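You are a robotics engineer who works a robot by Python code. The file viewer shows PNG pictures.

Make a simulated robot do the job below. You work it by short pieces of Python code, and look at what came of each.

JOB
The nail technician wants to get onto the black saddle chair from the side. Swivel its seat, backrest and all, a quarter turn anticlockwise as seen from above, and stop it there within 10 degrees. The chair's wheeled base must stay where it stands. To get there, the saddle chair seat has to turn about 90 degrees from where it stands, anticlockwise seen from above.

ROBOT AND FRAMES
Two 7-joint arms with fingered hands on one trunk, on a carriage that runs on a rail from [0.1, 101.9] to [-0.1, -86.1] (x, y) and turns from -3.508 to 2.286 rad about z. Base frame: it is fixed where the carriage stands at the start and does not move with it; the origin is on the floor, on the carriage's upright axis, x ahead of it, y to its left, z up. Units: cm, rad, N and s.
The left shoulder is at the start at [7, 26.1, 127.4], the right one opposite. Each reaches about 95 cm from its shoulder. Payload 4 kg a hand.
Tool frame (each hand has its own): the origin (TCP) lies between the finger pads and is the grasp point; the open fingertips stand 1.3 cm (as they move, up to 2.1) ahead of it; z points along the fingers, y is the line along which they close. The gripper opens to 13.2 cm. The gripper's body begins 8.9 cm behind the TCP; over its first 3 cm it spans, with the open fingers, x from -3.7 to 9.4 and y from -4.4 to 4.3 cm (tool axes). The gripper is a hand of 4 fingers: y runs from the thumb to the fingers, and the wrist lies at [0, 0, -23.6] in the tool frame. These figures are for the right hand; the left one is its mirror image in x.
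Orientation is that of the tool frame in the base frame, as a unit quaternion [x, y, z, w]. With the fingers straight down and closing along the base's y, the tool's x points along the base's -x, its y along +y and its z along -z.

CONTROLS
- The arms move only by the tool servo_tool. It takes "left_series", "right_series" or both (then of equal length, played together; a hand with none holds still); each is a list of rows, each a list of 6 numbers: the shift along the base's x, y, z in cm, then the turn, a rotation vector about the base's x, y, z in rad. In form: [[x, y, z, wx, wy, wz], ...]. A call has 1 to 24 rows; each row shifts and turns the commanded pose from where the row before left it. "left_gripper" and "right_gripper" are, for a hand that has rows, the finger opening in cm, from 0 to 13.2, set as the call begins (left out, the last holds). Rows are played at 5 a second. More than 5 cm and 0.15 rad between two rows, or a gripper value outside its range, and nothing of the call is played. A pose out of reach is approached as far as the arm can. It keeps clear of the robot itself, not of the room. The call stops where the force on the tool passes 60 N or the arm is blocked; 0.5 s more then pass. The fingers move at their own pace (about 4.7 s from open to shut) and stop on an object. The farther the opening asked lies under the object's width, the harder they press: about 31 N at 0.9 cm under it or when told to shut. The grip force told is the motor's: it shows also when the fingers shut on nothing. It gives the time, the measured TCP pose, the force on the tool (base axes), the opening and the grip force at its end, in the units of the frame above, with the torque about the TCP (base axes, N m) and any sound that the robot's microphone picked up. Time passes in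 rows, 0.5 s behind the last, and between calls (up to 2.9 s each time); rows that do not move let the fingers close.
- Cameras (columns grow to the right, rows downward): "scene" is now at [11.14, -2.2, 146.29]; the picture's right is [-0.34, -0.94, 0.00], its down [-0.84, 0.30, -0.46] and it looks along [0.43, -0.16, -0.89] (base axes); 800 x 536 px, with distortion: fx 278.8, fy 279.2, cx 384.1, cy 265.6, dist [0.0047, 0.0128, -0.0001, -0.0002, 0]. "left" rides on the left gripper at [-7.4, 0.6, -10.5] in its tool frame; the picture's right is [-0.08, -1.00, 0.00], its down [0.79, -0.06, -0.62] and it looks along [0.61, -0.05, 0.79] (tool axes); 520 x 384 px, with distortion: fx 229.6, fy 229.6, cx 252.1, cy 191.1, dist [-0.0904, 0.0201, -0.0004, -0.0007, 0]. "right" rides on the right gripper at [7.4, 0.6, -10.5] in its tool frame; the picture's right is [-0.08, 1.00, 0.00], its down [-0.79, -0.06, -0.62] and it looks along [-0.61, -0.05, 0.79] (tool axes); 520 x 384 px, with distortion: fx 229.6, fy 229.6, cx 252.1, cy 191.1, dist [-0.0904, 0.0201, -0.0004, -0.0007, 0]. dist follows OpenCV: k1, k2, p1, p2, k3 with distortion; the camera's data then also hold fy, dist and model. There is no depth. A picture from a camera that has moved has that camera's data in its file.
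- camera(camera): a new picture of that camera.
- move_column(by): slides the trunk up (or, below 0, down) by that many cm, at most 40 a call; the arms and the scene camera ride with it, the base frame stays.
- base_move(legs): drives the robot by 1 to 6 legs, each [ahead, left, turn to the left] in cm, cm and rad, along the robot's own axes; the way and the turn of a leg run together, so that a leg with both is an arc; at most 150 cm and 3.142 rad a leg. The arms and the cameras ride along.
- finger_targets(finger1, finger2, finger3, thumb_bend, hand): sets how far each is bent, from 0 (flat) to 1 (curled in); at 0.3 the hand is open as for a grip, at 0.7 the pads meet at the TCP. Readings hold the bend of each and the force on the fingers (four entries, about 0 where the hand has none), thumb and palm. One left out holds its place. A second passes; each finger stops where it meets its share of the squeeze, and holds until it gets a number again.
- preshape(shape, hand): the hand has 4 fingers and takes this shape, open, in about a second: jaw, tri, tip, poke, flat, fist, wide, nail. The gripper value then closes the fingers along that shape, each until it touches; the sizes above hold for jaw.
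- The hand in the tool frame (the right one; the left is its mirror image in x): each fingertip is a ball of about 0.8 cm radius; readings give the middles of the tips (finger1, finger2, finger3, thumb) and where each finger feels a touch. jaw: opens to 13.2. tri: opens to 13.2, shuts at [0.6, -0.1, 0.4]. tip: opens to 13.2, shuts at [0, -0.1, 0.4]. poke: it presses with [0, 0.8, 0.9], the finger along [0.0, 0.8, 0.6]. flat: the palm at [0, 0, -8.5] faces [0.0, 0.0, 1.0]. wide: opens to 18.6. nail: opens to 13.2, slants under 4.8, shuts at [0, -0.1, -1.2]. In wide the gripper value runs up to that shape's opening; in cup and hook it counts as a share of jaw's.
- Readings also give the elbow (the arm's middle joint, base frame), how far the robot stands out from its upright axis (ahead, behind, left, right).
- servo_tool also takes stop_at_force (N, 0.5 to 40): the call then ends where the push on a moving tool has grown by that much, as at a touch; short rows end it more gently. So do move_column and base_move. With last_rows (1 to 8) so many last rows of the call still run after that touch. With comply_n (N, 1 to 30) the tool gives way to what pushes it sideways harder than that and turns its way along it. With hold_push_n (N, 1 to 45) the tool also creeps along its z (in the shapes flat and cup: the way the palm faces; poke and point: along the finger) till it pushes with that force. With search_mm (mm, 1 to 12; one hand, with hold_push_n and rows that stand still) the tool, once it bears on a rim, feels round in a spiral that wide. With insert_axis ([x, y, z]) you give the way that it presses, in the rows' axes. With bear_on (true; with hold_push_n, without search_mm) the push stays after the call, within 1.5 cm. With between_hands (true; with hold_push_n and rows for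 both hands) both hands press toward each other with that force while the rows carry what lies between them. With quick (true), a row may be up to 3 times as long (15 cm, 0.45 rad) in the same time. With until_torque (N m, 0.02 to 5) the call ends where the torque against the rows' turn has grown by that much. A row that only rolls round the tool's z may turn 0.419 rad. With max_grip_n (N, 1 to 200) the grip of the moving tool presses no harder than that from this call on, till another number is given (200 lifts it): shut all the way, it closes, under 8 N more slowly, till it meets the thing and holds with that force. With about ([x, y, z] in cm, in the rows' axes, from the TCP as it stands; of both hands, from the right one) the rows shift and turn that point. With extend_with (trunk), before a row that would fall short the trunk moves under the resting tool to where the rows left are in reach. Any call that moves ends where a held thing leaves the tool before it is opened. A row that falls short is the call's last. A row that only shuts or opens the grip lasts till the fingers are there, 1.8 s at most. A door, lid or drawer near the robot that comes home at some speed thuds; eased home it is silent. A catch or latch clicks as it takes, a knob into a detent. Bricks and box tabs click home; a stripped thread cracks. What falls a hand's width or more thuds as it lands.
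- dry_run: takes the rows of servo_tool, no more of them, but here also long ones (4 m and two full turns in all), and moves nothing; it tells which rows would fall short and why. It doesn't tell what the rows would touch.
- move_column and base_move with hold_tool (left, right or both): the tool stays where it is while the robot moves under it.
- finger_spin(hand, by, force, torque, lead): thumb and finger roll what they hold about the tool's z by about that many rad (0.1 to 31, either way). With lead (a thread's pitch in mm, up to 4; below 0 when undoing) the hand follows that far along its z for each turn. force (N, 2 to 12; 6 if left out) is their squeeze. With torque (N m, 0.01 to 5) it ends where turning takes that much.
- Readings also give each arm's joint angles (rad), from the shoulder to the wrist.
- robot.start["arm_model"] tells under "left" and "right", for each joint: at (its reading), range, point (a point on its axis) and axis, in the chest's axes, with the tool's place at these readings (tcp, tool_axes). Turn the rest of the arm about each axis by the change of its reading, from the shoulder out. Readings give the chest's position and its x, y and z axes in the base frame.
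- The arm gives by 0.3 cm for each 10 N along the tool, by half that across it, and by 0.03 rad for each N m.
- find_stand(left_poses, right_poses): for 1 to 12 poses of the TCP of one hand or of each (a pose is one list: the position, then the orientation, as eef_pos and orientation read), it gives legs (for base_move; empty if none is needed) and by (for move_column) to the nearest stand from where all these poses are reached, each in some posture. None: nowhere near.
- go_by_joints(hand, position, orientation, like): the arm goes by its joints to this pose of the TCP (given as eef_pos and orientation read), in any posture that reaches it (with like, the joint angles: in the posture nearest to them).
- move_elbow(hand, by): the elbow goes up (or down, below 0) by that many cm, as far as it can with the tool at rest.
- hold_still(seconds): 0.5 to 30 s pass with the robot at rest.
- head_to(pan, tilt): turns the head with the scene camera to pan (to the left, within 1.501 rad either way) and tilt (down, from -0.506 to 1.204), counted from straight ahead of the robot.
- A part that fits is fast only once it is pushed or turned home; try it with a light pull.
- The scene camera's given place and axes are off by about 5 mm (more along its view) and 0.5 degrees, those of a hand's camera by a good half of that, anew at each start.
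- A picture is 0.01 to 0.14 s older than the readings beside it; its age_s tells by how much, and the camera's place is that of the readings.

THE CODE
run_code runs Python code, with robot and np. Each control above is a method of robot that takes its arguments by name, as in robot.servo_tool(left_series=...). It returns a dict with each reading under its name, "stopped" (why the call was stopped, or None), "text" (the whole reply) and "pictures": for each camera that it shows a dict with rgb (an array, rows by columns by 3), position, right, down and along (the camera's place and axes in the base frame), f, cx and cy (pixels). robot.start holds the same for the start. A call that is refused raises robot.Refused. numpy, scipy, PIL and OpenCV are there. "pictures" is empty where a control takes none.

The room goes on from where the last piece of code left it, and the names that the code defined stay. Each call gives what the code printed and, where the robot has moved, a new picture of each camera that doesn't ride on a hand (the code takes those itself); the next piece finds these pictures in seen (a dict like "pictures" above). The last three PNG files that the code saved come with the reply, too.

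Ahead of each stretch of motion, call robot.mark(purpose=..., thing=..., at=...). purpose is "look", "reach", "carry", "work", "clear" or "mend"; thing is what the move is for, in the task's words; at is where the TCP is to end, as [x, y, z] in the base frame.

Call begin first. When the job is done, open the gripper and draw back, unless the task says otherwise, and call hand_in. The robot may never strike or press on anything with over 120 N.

Request:
begin()

```text
The code runs in /workdir/runs/start0.
time_s: 0.0
left_eef_pos: [40.63, -5.26, 80.89]
left_orientation: [0.0, 1.0, 0.0, 0.0]
left_wrist_force: [-0.1, -0.1, -0.3]
left_moment: [0.01, 0.03, 0.0]
left_grip_width: 13.19
left_finger_force: 0.1
left_shape: jaw
left_bend: [0.3, 0.3, 0.3, 0.3]
left_finger forces: [0.0, 0.1, 0.1, 0.0, 0.0, 0.0]
left_fingertips: [[-2.28, 7.43, 0.54], [-0.02, 7.34, 0.52], [2.32, 7.38, 0.47], [-0.02, -7.59, 0.34]]
left_joint angles: [0.956, 0.134, -1.45, 1.539, -2.178, 1.574, -0.204]
left_elbow: [37.82, 28.01, 106.16]
right_eef_pos: [39.91, -43.21, 76.72]
right_orientation: [0.001, 1.0, 0.001, 0.0]
right_wrist_force: [0.7, -0.1, -0.2]
right_moment: [-0.01, -0.02, 0.0]
right_grip_width: 13.19
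right_finger_force: 0.1
right_shape: jaw
right_bend: [0.3, 0.3, 0.3, 0.3]
right_finger forces: [0.1, 0.0, 0.1, 0.1, 0.1, 0.0]
right_fingertips: [[2.22, 7.4, 0.47], [-0.12, 7.35, 0.5], [-2.28, 7.39, 0.54], [-0.04, -7.52, 0.41]]
right_joint angles: [0.264, 1.175, -0.716, 1.742, -2.046, 1.246, 2.014]
right_elbow: [13.52, -59.49, 112.24]
trunk travel left (down, up): [-75.1, 18.9]
robot x, y, heading: [0.25, 0.26, -0.002]
stands out: [51.2, 21.9, 123.0, 107.1]
chest position: [0.14, -0.09, 127.41]
chest axes: [[1.0, 0.0, 0.0], [0.0, 1.0, 0.0], [0.0, 0.0, 1.0]]
head pan, tilt: [-0.344, 1.093]
at 0 s; pictures: scene
```

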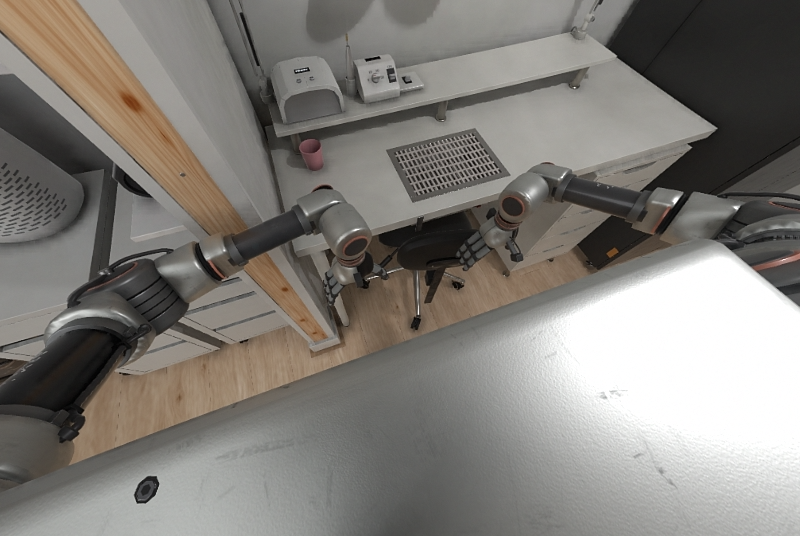

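```python
from PIL import Image
import cv2
print(robot.start.keys())
P={}
for c in ['scene','left','right']:
    r=robot.camera(camera=c)
    p=r['pictures'][c]; P[c]=p
    print(c,{k:v for k,v in p.items() if k!='rgb'})
im=Image.fromarray(P['scene']['rgb']).crop((300,170,560,350)).resize((1300,900),Image.LANCZOS); im.save('s.png')
Image.fromarray(P['left']['rgb']).resize((1040,768),Image.LANCZOS).save('l.png')
Image.fromarray(P['right']['rgb']).resize((1040,768),Image.LANCZOS).save('r.png')
print(robot.start['arm_model'])
```

```text
dict_keys(['stopped', 'text', 'time_s', 'left_eef_pos', 'left_orientation', 'left_wrist_force', 'left_moment', 'left_grip_width', 'left_finger_force', 'left_shape', 'left_bend', 'left_finger forces', 'left_fingertips', 'left_joint angles', 'left_elbow', 'right_eef_pos', 'right_orientation', 'right_wrist_force', 'right_moment', 'right_grip_width', 'right_finger_force', 'right_shape', 'right_bend', 'right_finger forces', 'right_fingertips', 'right_joint angles', 'right_elbow', 'trunk travel left (down, up)', 'robot x, y, heading', 'stands out', 'chest position', 'chest axes', 'head pan, tilt', 'pictures', 'arm_model'])
scene {'position': array([ 11.14,  -2.2 , 146.29]), 'right': array([-0.3374, -0.9414,  0.    ]), 'down': array([-0.8357,  0.2995, -0.4604]), 'along': array([ 0.4334, -0.1553, -0.8877]), 'f': 278.8, 'cx': 384.1, 'cy': 265.6, 'fy': 279.2, 'dist': array([ 0.0047,  0.0128, -0.0001, -0.0002,  0.    ]), 'model': 'radial', 'age_s': 0.04}
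left {'position': array([48.02, -4.65, 91.38]), 'right': array([ 7.820e-02, -9.969e-01,  2.000e-04]), 'down': array([-0.7842, -0.0615,  0.6175]), 'along': array([-0.6155, -0.0485, -0.7867]), 'f': 229.6, 'cx': 252.1, 'cy': 191.1, 'fy': 229.6, 'dist': array([-0.0904,  0.0201, -0.0004, -0.0007,  0.    ]), 'model': 'radial', 'age_s': 0.045}
right {'position': array([ 32.37, -42.43,  87.14]), 'right': array([ 7.950e-02,  9.969e-01, -9.000e-04]), 'down': array([ 0.7845, -0.062 ,  0.617 ]), 'along': array([ 0.615 , -0.0498, -0.787 ]), 'f': 229.6, 'cx': 252.1, 'cy': 191.1, 'fy': 229.6, 'dist': array([-0.0904,  0.0201, -0.0004, -0.0007,  0.    ]), 'model': 'radial', 'age_s': 0.023}
{'left': {'at': [0.95731, 0.13526, -1.45002, 1.54025, -2.17869, 1.57481, -0.2049], 'range': [[-1.15192, 2.96706], [-0.40143, 2.56563], [-2.56563, 2.56563], [0.03491, 2.51327], [-2.86234, 2.86234], [-2.00713, 2.00713], [-3.00197, 3.00197]], 'point': [[7.0, 18.79, 0.0], [7.0, 26.1, 0.0], [16.06, 27.61, -6.38], [37.75, 28.04, -21.19], [42.42, 18.21, -22.93], [40.65, -5.11, -22.84], [40.65, -5.11, -28.34]], 'axis': [[0.0, -1.0, 0.0], [0.5757, 0.0, 0.8176], [-0.8102, -0.1348, 0.5705], [-0.5582, -0.1194, -0.821], [-0.2035, 0.9791, -0.0041], [0.9791, 0.2035, 0.0004], [-0.0003, -0.0001, 1.0]], 'slides': [False, False, False, False, False, False, False], 'tcp': [40.66, -5.11, -46.48], 'tool_axes': [[-1.0, -0.0001, -0.0003], [-0.0001, 1.0, 0.0001], [0.0003, 0.0001, -1.0]]}, 'right': {'at': [0.26285, 1.17478, -0.71524, 1.74149, -2.04518, 1.24617, 2.01376], 'range': [[-1.15192, 2.96706], [-0.40143, 2.56563], [-2.56563, 2.56563], [0.03491, 2.51327], [-2.86234, 2.86234], [-2.00713, 2.00713], [-3.00197, 3.00197]], 'point': [[7.0, -18.79, 0.0], [7.0, -26.1, 0.0], [8.12, -36.42, -4.17], [13.51, -59.69, -15.1], [23.35,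 -58.11, -19.83], [39.81, -43.13, -27.0], [39.81, -43.13, -32.5]], 'axis': [[0.0, -1.0, 0.0], [-0.9657, 0.0, -0.2598], [0.1002, -0.9226, -0.3726], [0.4523, -0.2913, 0.843], [0.8563, 0.406, -0.3191], [-0.4284, 0.9036, 0.0001], [-0.0003, 0.0, -1.0]], 'slides': [False, False, False, False, False, False, False], 'tcp': [39.81, -43.13, -50.63], 'tool_axes': [[-1.0, 0.0002, 0.0003], [0.0002, 1.0, 0.0], [-0.0003, 0.0, -1.0]]}}
at 0 s; pictures: s.png, l.png, r.png
```

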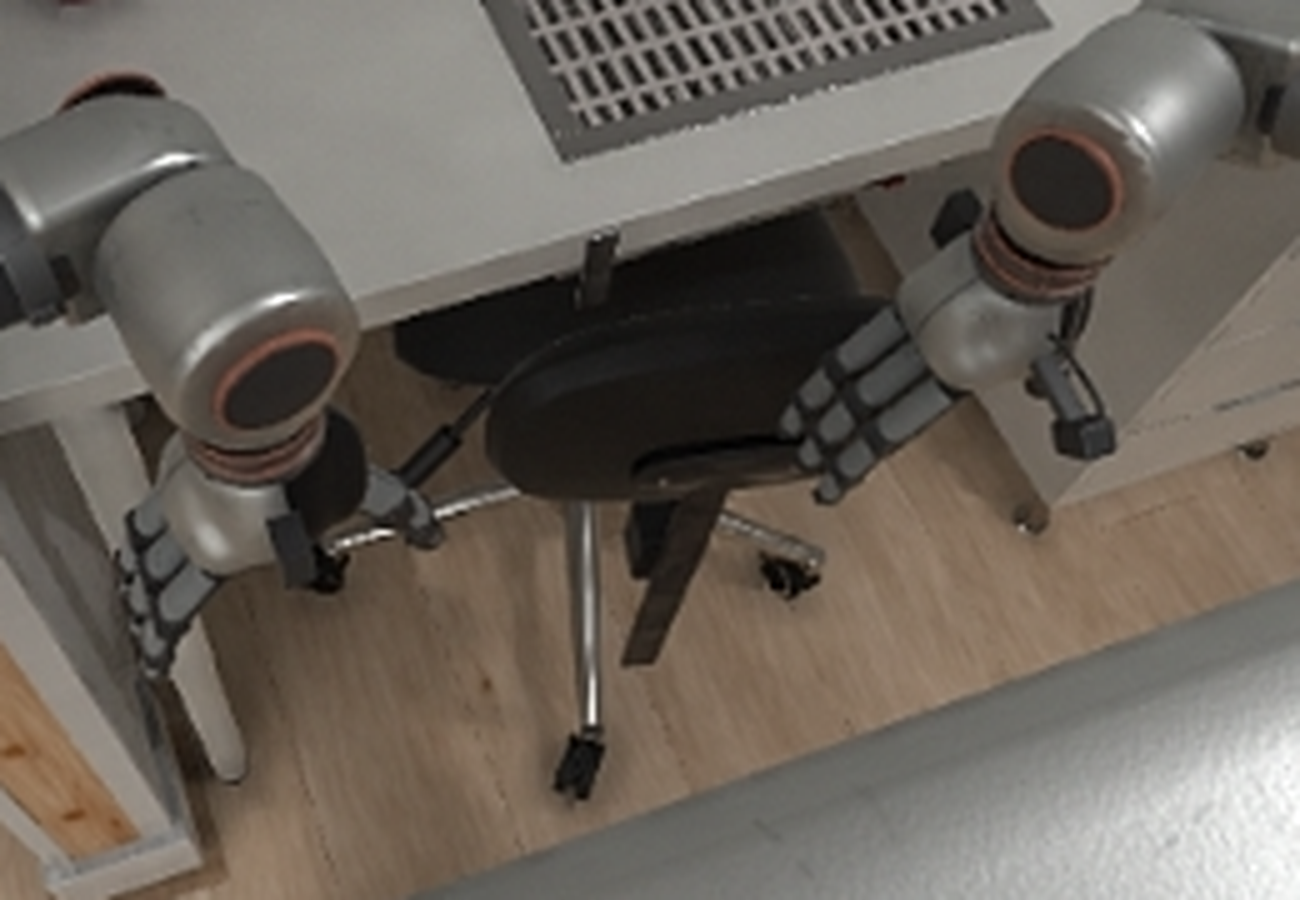

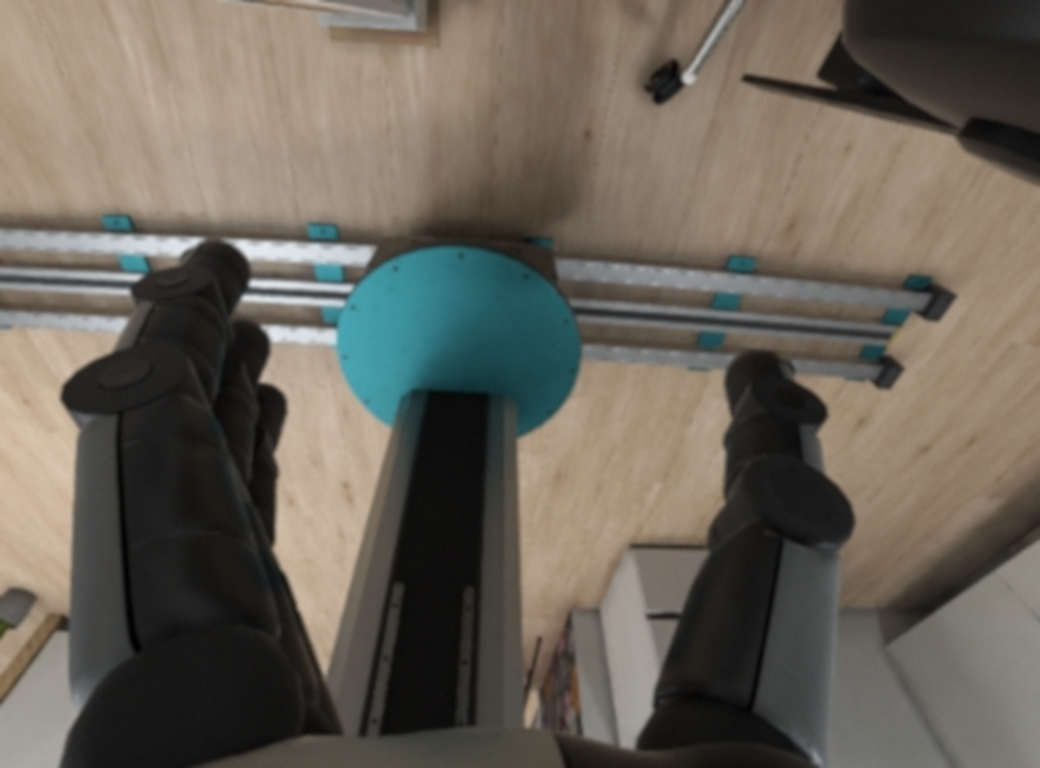

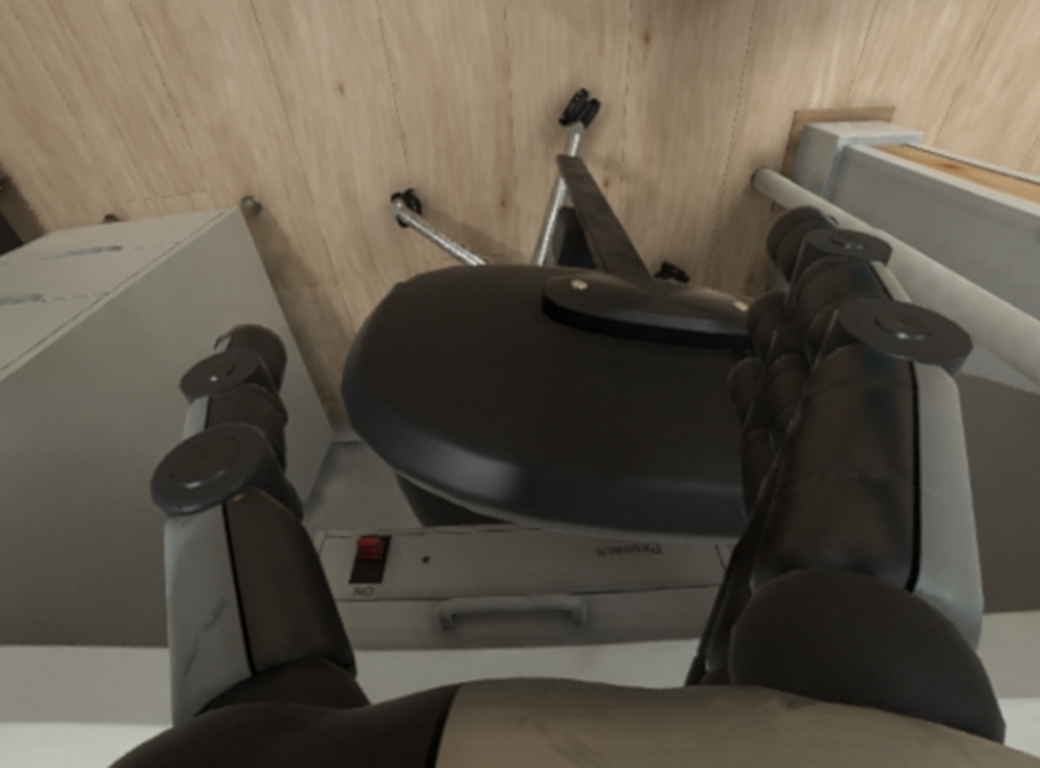

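```python
def ray(p,u,v):
    K=np.array([[p['f'],0,p['cx']],[0,p.get('fy',p['f']),p['cy']],[0,0,1.]])
    x,y=cv2.undistortPoints(np.array([[[u,v]]],float),K,np.array(p['dist'],float))[0,0]
    d=x*np.array(p['right'])+y*np.array(p['down'])+np.array(p['along'])
    return np.array(p['position'],float),d/np.linalg.norm(d)
def onz(p,u,v,z):
    o,d=ray(p,u,v); return o+d*(z-o[2])/d[2]
def tri(*obs):
    A=np.zeros((3,3));b=np.zeros(3);R=[]
    for p,u,v in obs:
        o,d=ray(p,u,v);M=np.eye(3)-np.outer(d,d);A+=M;b+=M@o;R.append((o,M))
    X=np.linalg.solve(A,b)
    return X.round(1),[round(float(np.linalg.norm(M@(X-o))),2) for o,M in R]
def proj(p,X):
    X=np.atleast_2d(np.array(X,float))-p['position']
    C=np.stack([X@p['right'],X@p['down'],X@p['along']],1)
    K=np.array([[p['f'],0,p['cx']],[0,p.get('fy',p['f']),p['cy']],[0,0,1.]])
    return cv2.projectPoints(C,np.zeros(3),np.zeros(3),K,np.array(p['dist'],float))[0][:,0]
from PIL import ImageDraw
def crop(p,box,s,name,gamma=0.6,grid=20,pts=None):
    a=(255*(p['rgb']/255.)**gamma).astype(np.uint8)
    im=Image.fromarray(a).crop(box).resize(((box[2]-box[0])*s,(box[3]-box[1])*s),Image.BICUBIC)
    d=ImageDraw.Draw(im)
    if grid:
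        for u in range((box[0]//grid+1)*grid,box[2],grid):
            x=(u-box[0]+.5)*s; d.line([x,0,x,8],fill='yellow'); d.text((x+2,8),str(u),fill='yellow')
            for v in range((box[1]//grid+1)*grid,box[3],grid):
                y=(v-box[1]+.5)*s; d.ellipse([x-1,y-1,x+1,y+1],fill='cyan')
        for v in range((box[1]//grid+1)*grid,box[3],grid):
            y=(v-box[1]+.5)*s; d.line([0,y,8,y],fill='yellow'); d.text((10,y-5),str(v),fill='yellow')
    if pts is not None:
        for u,v in proj(p,pts):
            x=(u-box[0]+.5)*s;y=(v-box[1]+.5)*s; d.ellipse([x-2,y-2,x+2,y+2],fill='red')
    im.save(name)
crop(P['scene'],(350,195,520,340),7,'s.png')
crop(P['left'],(300,0,520,120),6,'l.png')
crop(P['right'],(150,30,400,330),4,'r.png')
```

```text
at 0 s; pictures: s.png, l.png, r.png
```

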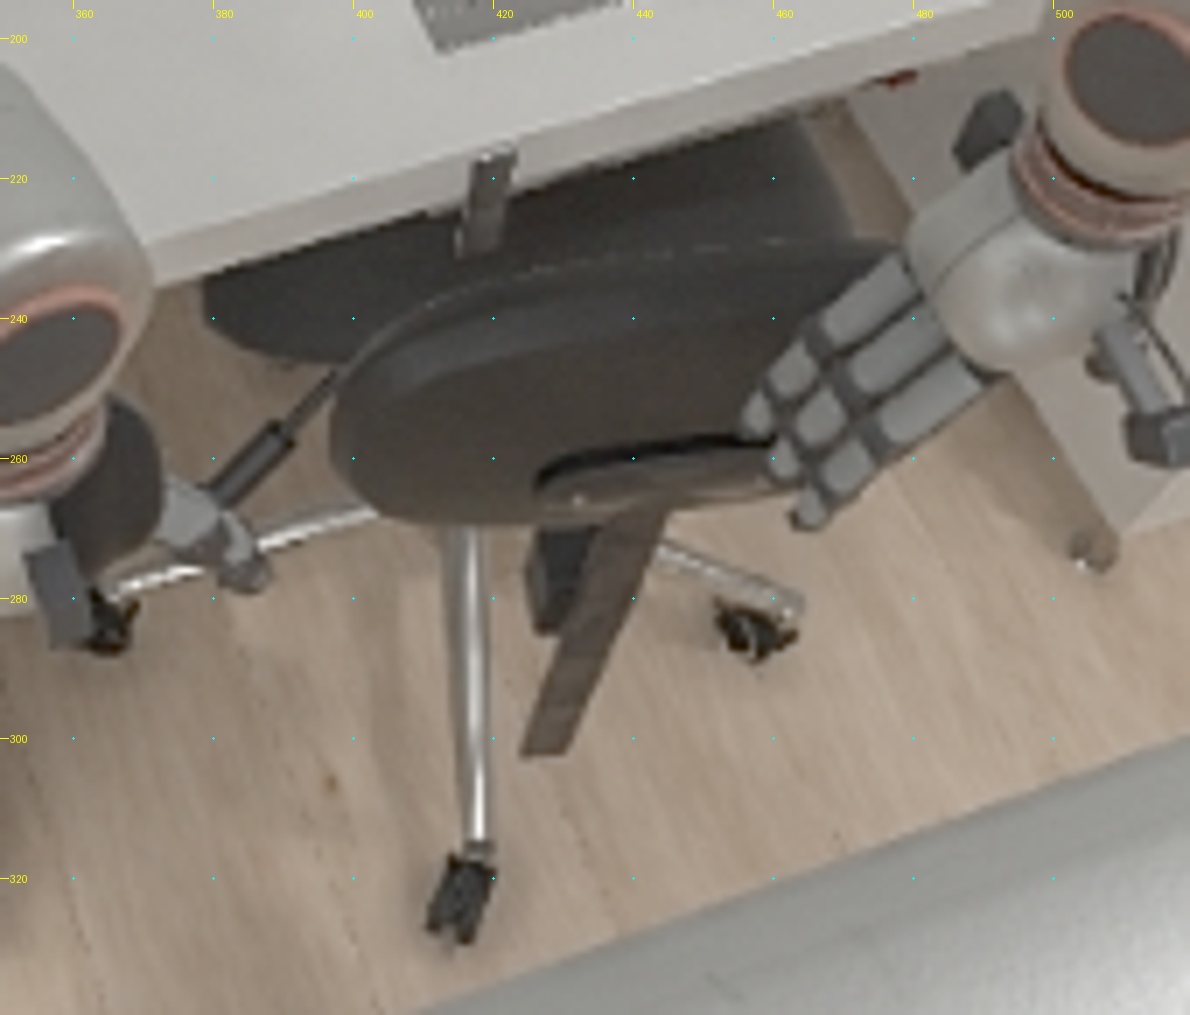

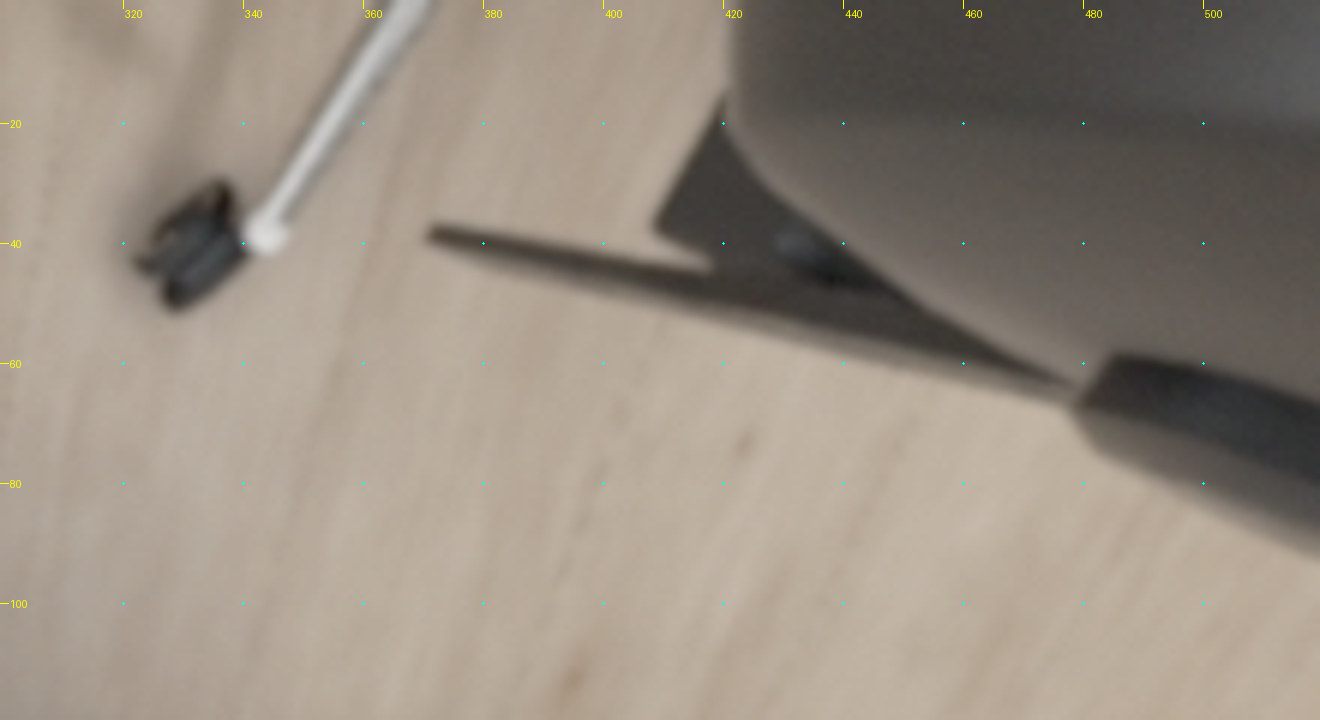

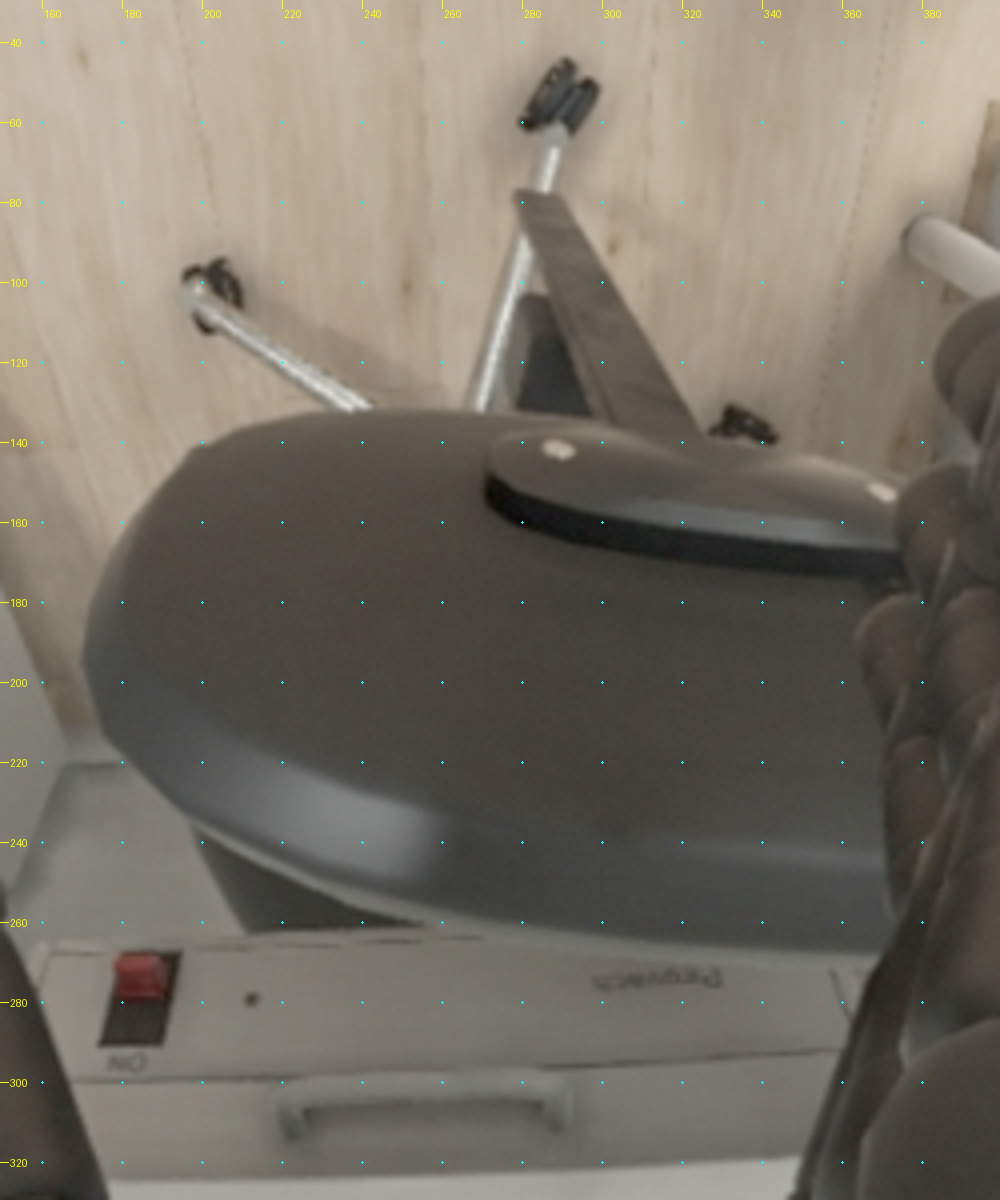

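```python
S,L,R=P['scene'],P['left'],P['right']
print('leg near',tri((S,418,316),(L,343.5,38.5),(R,288,63)))
print('leg right',tri((S,462.5,281),(R,198,103)))
print('wheel left',tri((S,364.5,284),(R,335,136)))
print('leg left',onz(S,364,279.5,8))
print('bar bottom L',tri((S,424.2,302.3),(R,289,78),(L,371,38)))
print('bar bottom R',tri((S,430.3,302),(R,278,77)))
print('screw L',tri((S,432.3,265.8),(R,370,152)))
print('floor knot',tri((S,396.8,306.3),(R,303,91)))
print('switch',tri((S,478,205.5),(R,184,272)))
print('drawer wheel',tri((S,505.5,273),(R,125.5,102.5)))
print('desk leg',tri((S,346,324),(R,380,89)))
for z in (72,75,78):
    print(z,[onz(S,u,v,z).round(1) for u,v in [(371,229.5),(490,195),(717,129),(296,251)]])
crop(P['scene'],(260,20,800,360),2,'s.png',gamma=0.8)
crop(P['right'],(0,0,520,384),2,'r.png',gamma=0.6)
```

```text
leg near (array([ 45.1, -32.7,   9.7]), [0.14, 0.78, 0.75])
leg right (array([ 54.1, -61.9,  11.1]), [0.31, 0.31])
wheel left (array([ 73.1, -12.9,   3.8]), [0.43, 0.43])
leg left [ 74.33332737 -13.21394082   8.        ]
bar bottom L (array([ 46.4, -34.4,  24.8]), [0.03, 0.84, 0.84])
bar bottom R (array([ 45.2, -36.9,  25.4]), [0.19, 0.19])
screw L (array([ 44.8, -30.9,  66. ]), [0.16, 0.16])
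floor knot (array([ 55.9, -25.8,   0.8]), [0.41, 0.41])
switch (array([ 59.7, -54.2,  69.5]), [0.15, 0.15])
drawer wheel (array([ 52.8, -90.1,   4.3]), [0.08, 0.08])
desk leg (array([56.5,  3.1, -0.2]), [0.02, 0.02])
72 [array([ 61.1, -15.6,  72. ]), array([ 60.9, -58.8,  72. ]), array([  59.8, -155.1,   72. ]), array([61.3,  8.7, 72. ])]
75 [array([ 59.1, -15.1,  75. ]), array([ 58.9, -56.5,  75. ]), array([  57.8, -148.9,   75. ]), array([59.3,  8.2, 75. ])]
78 [array([ 57.1, -14.6,  78. ]), array([ 56.9, -54.3,  78. ]), array([  55.8, -142.7,   78. ]), array([57.3,  7.8, 78. ])]
at 0 s; pictures: s.png, r.png
```

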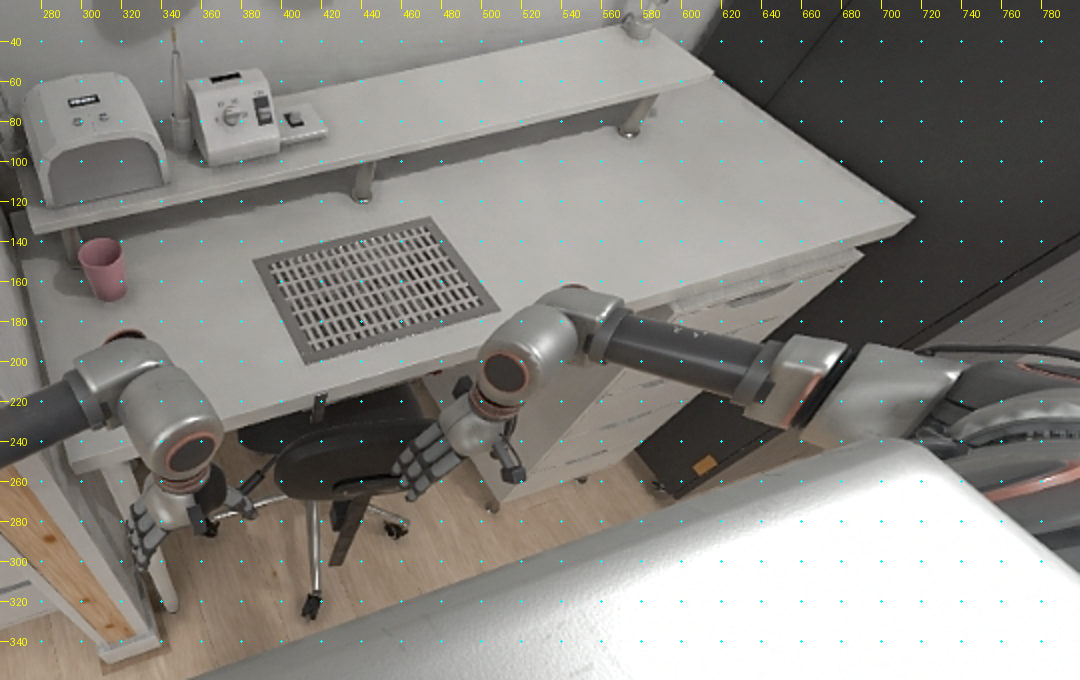

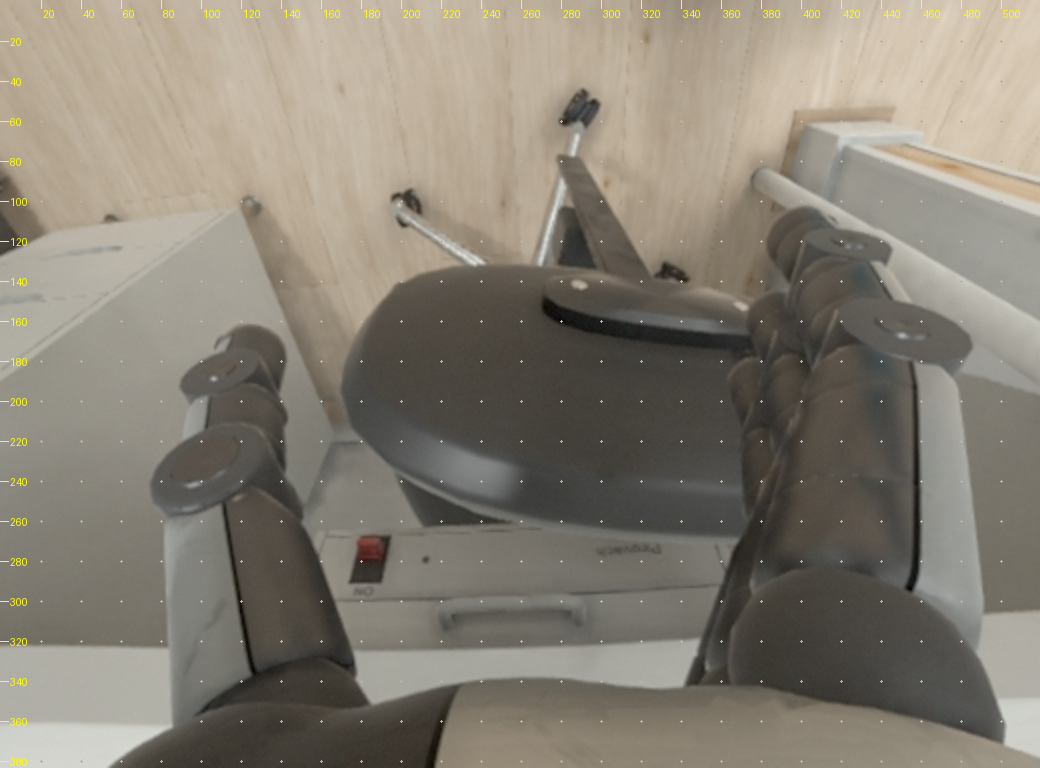

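```python
def plane(p,a,b):
    o,d1=ray(p,*a);_,d2=ray(p,*b);n=np.cross(d1,d2);return o,n/np.linalg.norm(n)
def hit(p,uv,pl):
    o,d=ray(p,*uv);return (o+d*((pl[0]-o)@pl[1])/(d@pl[1])).round(1)
top=plane(S,(371,229.5),(490,195)); bot=plane(S,(371,235.5),(495,201))
print('top',hit(R,(40,361),top),hit(R,(505,348),top))
print('bot',hit(R,(40,322.5),bot),hit(R,(500,305),bot),hit(R,(250,323),bot))
def circ(pts):
    pts=np.array(pts);A=np.c_[2*pts,np.ones(len(pts))];s=np.linalg.lstsq(A,(pts**2).sum(1),rcond=None)[0];return s[:2],np.sqrt(s[2]+s[0]**2+s[1]**2)
for z in (8,9,10,11):
    pts=[onz(S,*uv,z)[:2] for uv in [(364,279.5),(418,316),(462.5,281)]]
    print(z,np.round(pts,1),circ(pts))
    print('   ',onz(R,288,63,z),onz(R,198,103,z),onz(L,343.5,38.5,z))
fx=(np.array([60.3,0,0]),np.array([1.,0,0]))
for uv in [(158,265),(270,263),(365,268),(170,300),(222,312),(290,310)]: print(uv,hit(R,uv,fx))
crop(S,(395,200,455,250),18,'s.png',gamma=0.6,grid=10)
crop(R,(130,220,400,350),5,'r.png',gamma=0.6)
```

```text
top [ 54.1 -63.1  81.9] [ 54.5 -23.4  81.8]
bot [ 53.3 -64.8  79. ] [ 54.7 -20.7  78.4] [ 53.9 -44.3  78.7]
8 [[ 74.3 -13.2]
 [ 45.5 -32.9]
 [ 55.4 -63.3]] (array([ 72.24219105, -41.03400548]), np.float64(27.898545642141496))
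    [ 44.63750056 -32.26227864   8.        ] [ 54.67541967 -62.79941933   8.        ] [ 45.73367761 -33.66781057   8.        ]
9 [[ 73.9 -13.1]
 [ 45.3 -32.7]
 [ 55.1 -62.9]] (array([ 71.80035005, -40.75318976]), np.float64(27.69680621309998))
    [ 44.48249045 -32.39075629   9.        ] [ 54.39357206 -62.54203471   9.        ] [ 45.76109813 -33.31979174   9.        ]
10 [[ 73.4 -13.1]
 [ 45.1 -32.5]
 [ 54.8 -62.4]] (array([ 71.35850906, -40.47237404]), np.float64(27.495066784058498))
    [ 44.32748033 -32.51923394  10.        ] [ 54.11172445 -62.28465008  10.        ] [ 45.78851864 -32.9717729   10.        ]
11 [[ 73.  -13. ]
 [ 44.8 -32.3]
 [ 54.5 -62. ]] (array([ 70.91666806, -40.19155833]), np.float64(27.293327355017105))
    [ 44.17247021 -32.64771159  11.        ] [ 53.82987685 -62.02726546  11.        ] [ 45.81593915 -32.62375406  11.        ]
(158, 265) [ 60.3 -58.7  67.8]
(270, 263) [ 60.3 -42.1  68.1]
(365, 268) [ 60.3 -29.3  69.9]
(170, 300) [ 60.3 -55.3  73.2]
(222, 312) [ 60.3 -48.3  74.8]
(290, 310) [ 60.3 -40.1  74.9]
at 0 s; pictures: s.png, r.png
```

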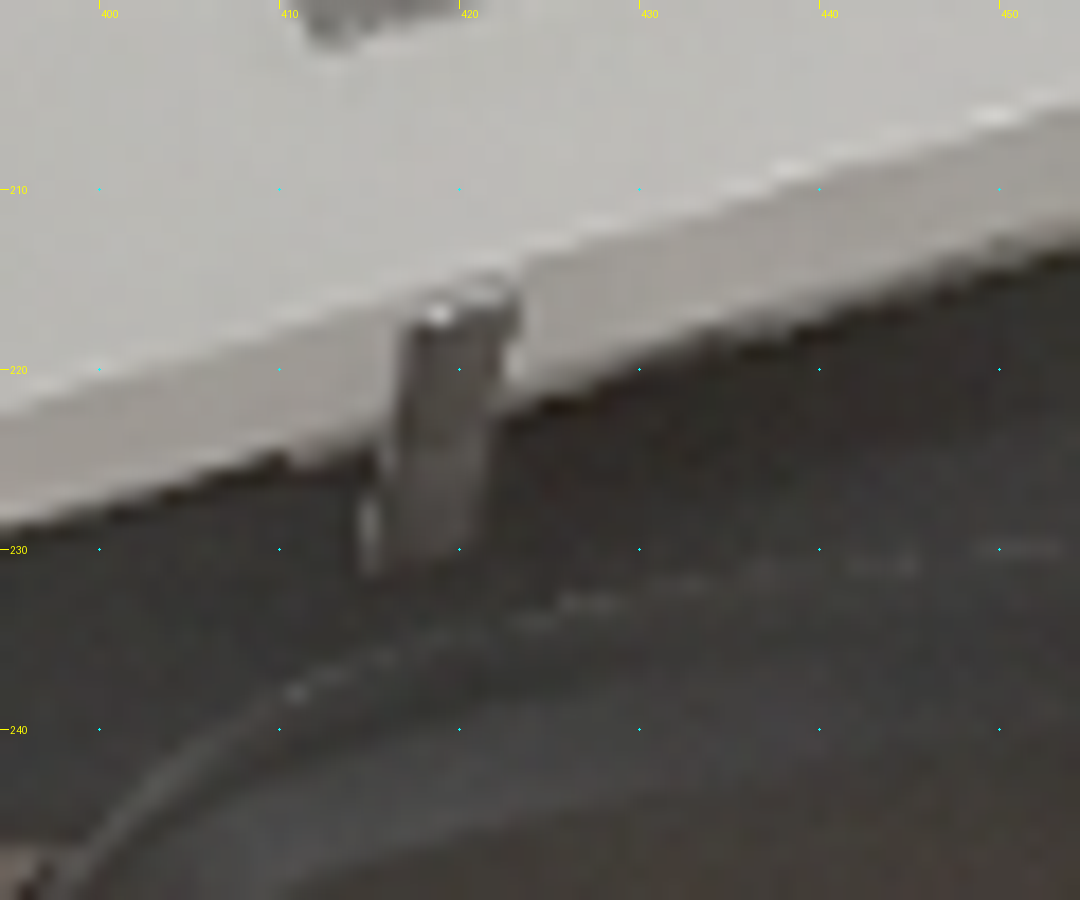

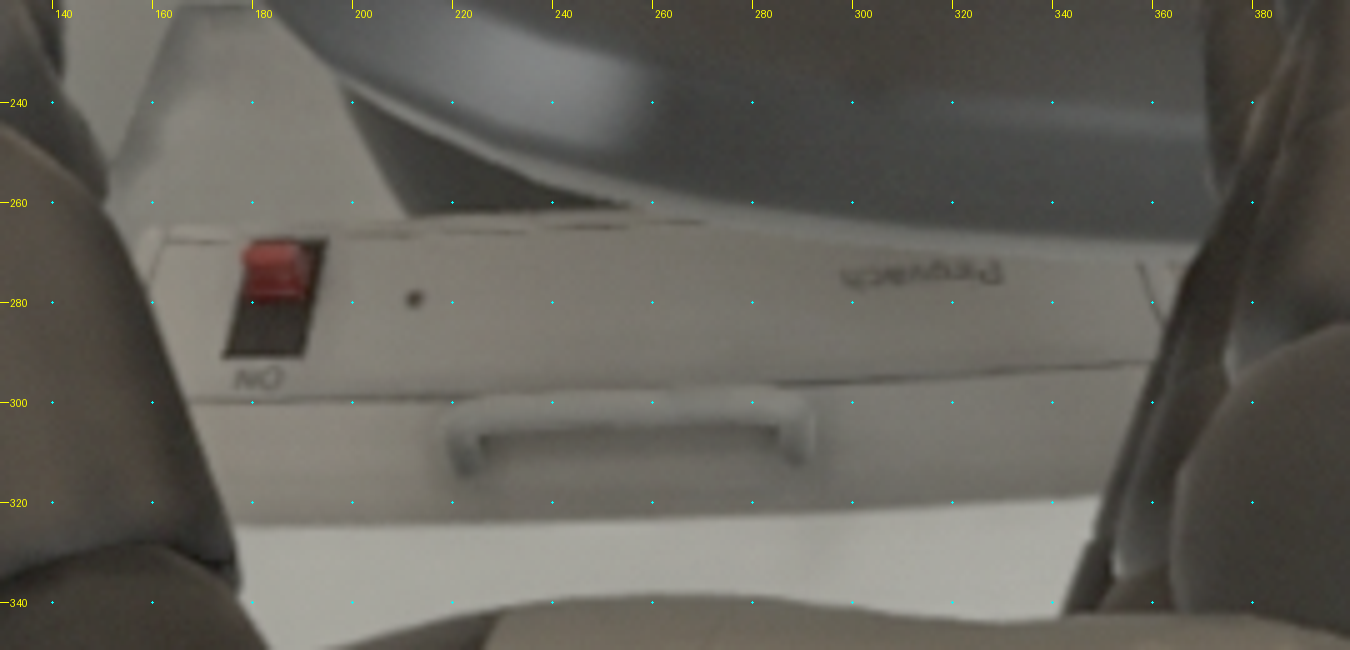

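```python
from scipy.optimize import least_squares
def cv_(pts,x0,y0,s): return [(x0+x/s-.5,y0+y/s-.5) for x,y in pts]
sS=cv_([(328,430),(335,385),(360,345),(400,315),(450,290),(520,270),(600,258),(700,247),(790,240),(860,240),(895,245),(335,470),(360,500),(400,520),(450,527),(520,528),(590,525)],350,195,7)
sR=cv_([(82,660),(88,620),(110,565),(150,500),(190,452),(250,425),(320,412),(400,409),(480,412),(560,418),(105,735),(150,785),(200,828),(260,865),(330,897),(420,925),(520,940),(620,952),(750,963),(860,968)],150,30,4)
sL=cv_([(728,10),(726,60),(724,115),(740,155),(780,195),(850,250),(920,300),(1000,345),(1070,385)],300,0,6)
rays=[ray(S,*q) for q in sS]+[ray(R,*q) for q in sR]+[ray(L,*q) for q in sL]
AX=np.array([71.4,-40.5])
print('screw R',onz(R,289,141.5,66))
def sdf(X,q):
    cx,cy,z0,th,a,b,t,k,tilt,n,rr=q
    er=np.array([np.cos(th),np.sin(th),0]);et=np.array([-np.sin(th),np.cos(th),0])
    D=X-np.array([cx,cy,z0]);u=D@et;w=D@er;z=D[...,2]
    w,z=w*np.cos(tilt)-z*np.sin(tilt),w*np.sin(tilt)+z*np.cos(tilt)
    w=(w+k*u*u/2)/np.sqrt(1+(k*u)**2)
    au,az=np.abs(u/a)+1e-6,np.abs(z/b)+1e-6
    f=(au**n+az**n)**(1/n)
    g=f**(1-n)*np.hypot(au**(n-1)/a,az**(n-1)/b)
    d1=(f-1)/g+rr;d2=np.abs(w)-t/2+rr
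    return np.hypot(np.maximum(d1,0),np.maximum(d2,0))+np.minimum(np.maximum(d1,d2),0)-rr
def silres(q,rays):
    out=[]
    for o,d in rays:
        s0=(np.array(q[:3])-o)@d; s=np.linspace(s0-22,s0+22,881)
        out.append(sdf(o+s[:,None]*d,q).min())
    return np.array(out)
q0=np.array([48,-36,66,np.radians(169),16,9,5,0.02,0.0,2.5,1.5])
f=least_squares(lambda q:np.r_[silres(q,rays),(q[6]-5)*.1,(q[10]-1.5)*.2,(q[8])*.5,(q[2]-66)*.1],q0,diff_step=1e-3,x_scale=[1,1,1,.05,1,1,1,.01,.05,.3,.5])
Q=f.x;print(Q.round(3),np.degrees(Q[3]),np.abs(f.fun).max(),f.fun.std())
g=np.stack(np.meshgrid(np.arange(38,62,.25),np.arange(-58,-14,.25),np.arange(52,82,.25),indexing='ij'),-1).reshape(-1,3)
sd=sdf(g,Q);B=g[(sd<0)&(sd>-.3)]
print(B.min(0),B.max(0)); rad=np.linalg.norm(B[:,:2]-AX,axis=1);ang=np.degrees(np.arctan2(B[:,1]-AX[1],B[:,0]-AX[0]))%360
print('rad',rad.min(),rad.max(),'ang',ang.min(),ang.max(),B[ang.argmin()],B[B[:,1].argmax()])
for x in (52,53,54): print([hit(S,uv,(np.array([x,0,0.]),np.array([1.,0,0]))) for uv in [(417,217),(423,215.5),(415,231),(421,230)]])
print(proj(R,[[53.5,-29,78]]))
```

```text
screw R [ 42.86293404 -39.56153128  66.        ]
[ 4.8700e+01 -3.6543e+01  6.6329e+01  2.9110e+00  1.5614e+01  1.0215e+01
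  3.3920e+00  2.0000e-03 -6.1000e-02  2.5850e+00  1.8160e+00] 166.79523731657432 0.2871779731695143 0.09336691063363461
[ 44.   -51.75  56.25] [ 53.75 -21.5   76.5 ]
rad 20.82270395505829 29.02042384252856 ang 134.44528641031928 204.09973675585937 [ 53.5  -22.25  65.5 ] [ 51.75 -21.5   64.25]
[array([ 52. , -26.3,  85.1]), array([ 52. , -28.1,  84.9]), array([ 52. , -26.5,  78.3]), array([ 52. , -28.4,  77.9])]
[array([ 53. , -26.9,  83.6]), array([ 53. , -28.8,  83.4]), array([ 53. , -27.1,  76.7]), array([ 53. , -29.1,  76.2])]
[array([ 54. , -27.5,  82.1]), array([ 54. , -29.4,  81.9]), array([ 54. , -27.7,  75. ]), array([ 54. , -29.7,  74.6])]
[[417.83966602 302.19490163]]
at 0 s; pictures: none, as the robot has not moved
```

```python
from scipy.spatial.transform import Rotation as Ro, Slerp
st=robot.start
p0=np.array(st['right_eef_pos']);R0=Ro.from_quat(st['right_orientation'])
for uv,x in [((107,190),1.0),((102,234),1.05),((128,176),0),((423,122),3.3),((452,165),3.35),((400,120),2.3)]:
    X=hit(R,uv,(p0+R0.apply([x,0,0]),R0.apply([1,0,0])));print(uv,R0.inv().apply(X-p0).round(1))
for z in (11,13,15): print('hub',onz(S,416,262,z).round(1))
print('screws R cam',onz(R,370,152,66).round(1),onz(R,289,141.5,66).round(1))
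for z in (45,50,55): print('seat',z,[onz(S,*uv,z).round(1) for uv in [(378.5,238),(385,244.5),(395,246),(471,227),(463,212)]], onz(R,197,237,z).round(1),onz(R,211,262,z).round(1))
for z in (35,40): print('lever',onz(S,380,266,z).round(1),onz(S,397,248,z).round(1))
def ori(yaw,pitch):
    y=np.radians(yaw);p=np.radians(pitch)
    z=np.array([np.cos(y)*np.cos(p),np.sin(y)*np.cos(p),-np.sin(p)]);yy=np.array([-np.sin(y),np.cos(y),0])
    return Ro.from_matrix(np.stack([np.cross(yy,z),yy,z],1))
AX=np.array([70.6,-41.0,0])
def rotz(p,deg): return AX+Ro.from_euler('z',deg,degrees=True).apply(np.array(p)-AX)
T0=np.array([48.5,-26,65.])
poses=[list(rotz(T0,a))+list(ori(-60+a,45).as_quat()) for a in (0,30,60,90)]
print(np.round(poses,2))
r=robot.find_stand(right_poses=poses);print(r['text'])
```

```text
(107, 190) [ 1.  -7.4 -1.2]
(102, 234) [ 1.1 -5.9 -4.4]
(128, 176) [-0.  -7.9  1.6]
(423, 122) [ 3.3  8.3 -0.7]
(452, 165) [ 3.3  7.  -4.3]
(400, 120) [2.3 8.9 2.1]
hub [ 73.4 -43.1  11. ]
hub [ 72.4 -42.5  13. ]
hub [ 71.5 -41.9  15. ]
screws R cam [ 44.6 -30.9  66. ] [ 42.9 -39.6  66. ]
seat 45 [array([ 74. , -22.2,  45. ]), array([ 70. , -23.7,  45. ]), array([ 67.8, -27.4,  45. ]), array([ 65.7, -62.4,  45. ]), array([ 74.3, -62.9,  45. ])] [ 80.3 -61.7  45. ] [ 92.4 -60.1  45. ]
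seat 50 [array([ 70.9, -21.2,  50. ]), array([ 67.1, -22.6,  50. ]), array([ 65. , -26.2,  50. ]), array([ 63. , -59.4,  50. ]), array([ 71.2, -59.9,  50. ])] [ 74.6 -59.5  50. ] [ 85.2 -58.   50. ]
seat 55 [array([ 67.8, -20.2,  55. ]), array([ 64.2, -21.6,  55. ]), array([ 62.2, -24.9,  55. ]), array([ 60.3, -56.5,  55. ]), array([ 68. , -56.9,  55. ])] [ 69.  -57.2  55. ] [ 78.1 -55.9  55. ]
lever [ 65.9 -19.9  35. ] [ 72.1 -30.4  35. ]
lever [ 63.4 -19.1  40. ] [ 69.4 -29.2  40. ]
[[ 48.5  -26.    65.     0.46   0.8   -0.19   0.33]
 [ 43.96 -39.06  65.     0.24   0.89  -0.1    0.37]
 [ 46.56 -52.64  65.     0.     0.92   0.     0.38]
 [ 55.6  -63.1   65.    -0.24   0.89   0.1    0.37]]
legs: []
by: -50.0
at 0 s; pictures: scene
```

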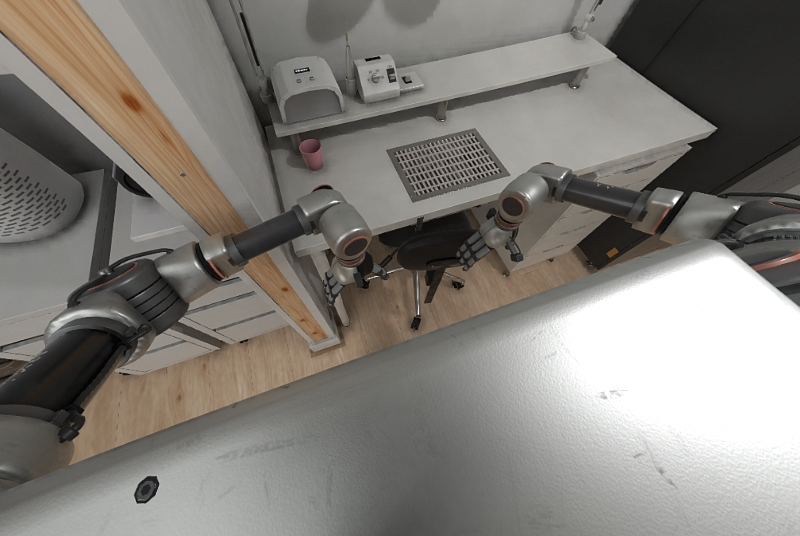

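```python
def handpts():
    pts=[];lab=[]
    def seg(a,b,r,l):
        for t in np.linspace(0,1,8): pts.append(list(np.array(a)*(1-t)+np.array(b)*t)+[r]);lab.append(l)
    for n,x,s in (('f1',2.3,1),('f2',0,1),('f3',-2.3,1),('th',0,-1)):
        seg([x,3.5*s,-9],[x,6.3*s,-4.4],1.1,n+'p');seg([x,6.3*s,-4.4],[x,7.5*s,-1.3],1.0,n+'m');seg([x,7.5*s,-1.3],[x,7.4*s,.5],.85,n+'d')
    seg([0,0,-13],[0,0,-24],5.2,'body');seg([4,0,-12],[7.6,0.6,-10.5],2.2,'cam')
    return np.array(pts),np.array(lab)
HP,HL=handpts()
def plate(X):
    q=Q.copy();q[:2]+=3.3*np.array([np.cos(Q[3]),np.sin(Q[3])]);q[4]=6.5;q[5]=3.5;q[6]=3.6;q[10]=.5
    return sdf(X,q)
def desk(X):
    d=np.stack([54.0-X[:,0],np.abs(X[:,2]-80.2)-1.7],1);return np.linalg.norm(np.maximum(d,0),axis=1)+np.minimum(d.max(1),0)
def clear(p,Rm,a=0):
    W=p+Rm.apply(HP[:,:3]);X=rotz(W,-a)
    b=sdf(X,Q)-HP[:,3];pl=plate(X)-HP[:,3];dk=desk(W)-HP[:,3]
    return dict(back=(round(b.min(),1),str(HL[b.argmin()]),HP[b.argmin(),2].round(1)),plate=(round(pl.min(),1),str(HL[pl.argmin()])),desk=(round(dk.min(),1),str(HL[dk.argmin()])))
PITCH=40;YAW0=-60
for T in ([48.5,-26,65],[48.5,-25,65],[48,-25,65],[48.5,-25.5,64.5]):
    print(T)
    for a in (-8,-4,-2,0,2): print('  ',a,clear(rotz(T,a),ori(YAW0+a,PITCH)))
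T0=np.array([48.5,-25.5,64.5])
print([clear(rotz(T0,a),ori(YAW0+a,PITCH),a)['desk'] for a in (0,30,60,90,100)])
def rows(ps,Rs):
    return [list(map(float,np.r_[ps[i+1]-ps[i],(Rs[i+1]*Rs[i].inv()).as_rotvec()])) for i in range(len(ps)-1)]
ps=[p0,np.array([41,-21,72.])]+[rotz(T0,a) for a in (-8,15,30,45,60,75,90)]
Rs=[R0,ori(-60,45)]+[ori(YAW0+max(a,0),PITCH) for a in (-8,15,30,45,60,75,90)]
rr=rows(ps,Rs);ll=[[-10,26,4,0,0,0]]+[[0]*6]*(len(rr)-1)
print(robot.dry_run(right_series=rr,left_series=ll)['text'])
```

```text
[48.5, -26, 65]
   -8 {'back': (np.float64(2.9), 'f3p', np.float64(-5.1)), 'plate': (np.float64(2.6), 'thd'), 'desk': (np.float64(3.2), 'body')}
   -4 {'back': (np.float64(1.2), 'f3p', np.float64(-4.4)), 'plate': (np.float64(1.7), 'thd'), 'desk': (np.float64(5.0), 'body')}
   -2 {'back': (np.float64(0.4), 'f3p', np.float64(-4.4)), 'plate': (np.float64(1.6), 'thd'), 'desk': (np.float64(5.7), 'body')}
   0 {'back': (np.float64(-0.5), 'f3m', np.float64(-3.5)), 'plate': (np.float64(1.7), 'thd'), 'desk': (np.float64(6.5), 'body')}
   2 {'back': (np.float64(-1.4), 'f3m', np.float64(-3.5)), 'plate': (np.float64(1.8), 'thd'), 'desk': (np.float64(7.2), 'f3p')}
[48.5, -25, 65]
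   -8 {'back': (np.float64(3.8), 'f3p', np.float64(-4.4)), 'plate': (np.float64(3.5), 'thd'), 'desk': (np.float64(3.1), 'body')}
   -4 {'back': (np.float64(2.0), 'f3m', np.float64(-3.1)), 'plate': (np.float64(2.3), 'thd'), 'desk': (np.float64(4.9), 'body')}
   -2 {'back': (np.float64(1.1), 'f3m', np.float64(-3.1)), 'plate': (np.float64(2.0), 'thd'), 'desk': (np.float64(5.7), 'body')}
   0 {'back': (np.float64(0.3), 'f3m', np.float64(-3.1)), 'plate': (np.float64(2.0), 'thd'), 'desk': (np.float64(6.5), 'body')}
   2 {'back': (np.float64(-0.6), 'f3m', np.float64(-3.1)), 'plate': (np.float64(2.1), 'thd'), 'desk': (np.float64(7.2), 'f3p')}
[48, -25, 65]
   -8 {'back': (np.float64(3.5), 'f3m', np.float64(-3.1)), 'plate': (np.float64(3.7), 'thd'), 'desk': (np.float64(3.6), 'body')}
   -4 {'back': (np.float64(1.7), 'f3m', np.float64(-2.6)), 'plate': (np.float64(2.7), 'thd'), 'desk': (np.float64(5.3), 'body')}
   -2 {'back': (np.float64(0.8), 'f3m', np.float64(-2.6)), 'plate': (np.float64(2.4), 'thd'), 'desk': (np.float64(6.1), 'body')}
   0 {'back': (np.float64(-0.0), 'f3m', np.float64(-2.6)), 'plate': (np.float64(2.4), 'thd'), 'desk': (np.float64(6.9), 'body')}
   2 {'back': (np.float64(-0.9), 'f3m', np.float64(-2.6)), 'plate': (np.float64(2.6), 'thd'), 'desk': (np.float64(7.5), 'f3p')}
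[48.5, -25.5, 64.5]
   -8 {'back': (np.float64(3.3), 'f3p', np.float64(-5.1)), 'plate': (np.float64(3.1), 'thd'), 'desk': (np.float64(3.4), 'body')}
   -4 {'back': (np.float64(1.6), 'f3p', np.float64(-4.4)), 'plate': (np.float64(2.1), 'thd'), 'desk': (np.float64(5.2), 'body')}
   -2 {'back': (np.float64(0.7), 'f3p', np.float64(-4.4)), 'plate': (np.float64(1.8), 'thd'), 'desk': (np.float64(6.0), 'body')}
   0 {'back': (np.float64(-0.2), 'f3m', np.float64(-3.5)), 'plate': (np.float64(1.8), 'thd'), 'desk': (np.float64(6.7), 'body')}
   2 {'back': (np.float64(-1.0), 'f3m', np.float64(-3.5)), 'plate': (np.float64(1.9), 'thd'), 'desk': (np.float64(7.4), 'body')}
[(np.float64(6.7), 'body'), (np.float64(11.8), 'f3p'), (np.float64(12.5), 'f3p'), (np.float64(4.2), 'body'), (np.float64(0.4), 'body')]
right hand would fall short: row 1, 2, 3, 4, 5, 6, 7, 8 (row 1: joint 5, 7 at its end (1 is at the shoulder); short by 10.2 cm and 0.593 rad; the last pose is in reach with the trunk moved by -15.0 cm; with extend_with the robot looks for a place from which the rows are in reach)
left fingertips at the last pose, as now bent (base frame): [[33.0, 28.3, 84.4], [30.7, 28.3, 84.4], [28.4, 28.3, 84.4], [30.7, 13.3, 84.5]]
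right fingertips at the last pose, as now bent (base frame): [[50.3, -57.2, 62.4], [51.6, -56.4, 64.2], [52.9, -55.7, 65.9], [59.0, -69.4, 64.3]]
at 0 s; pictures: scene
```

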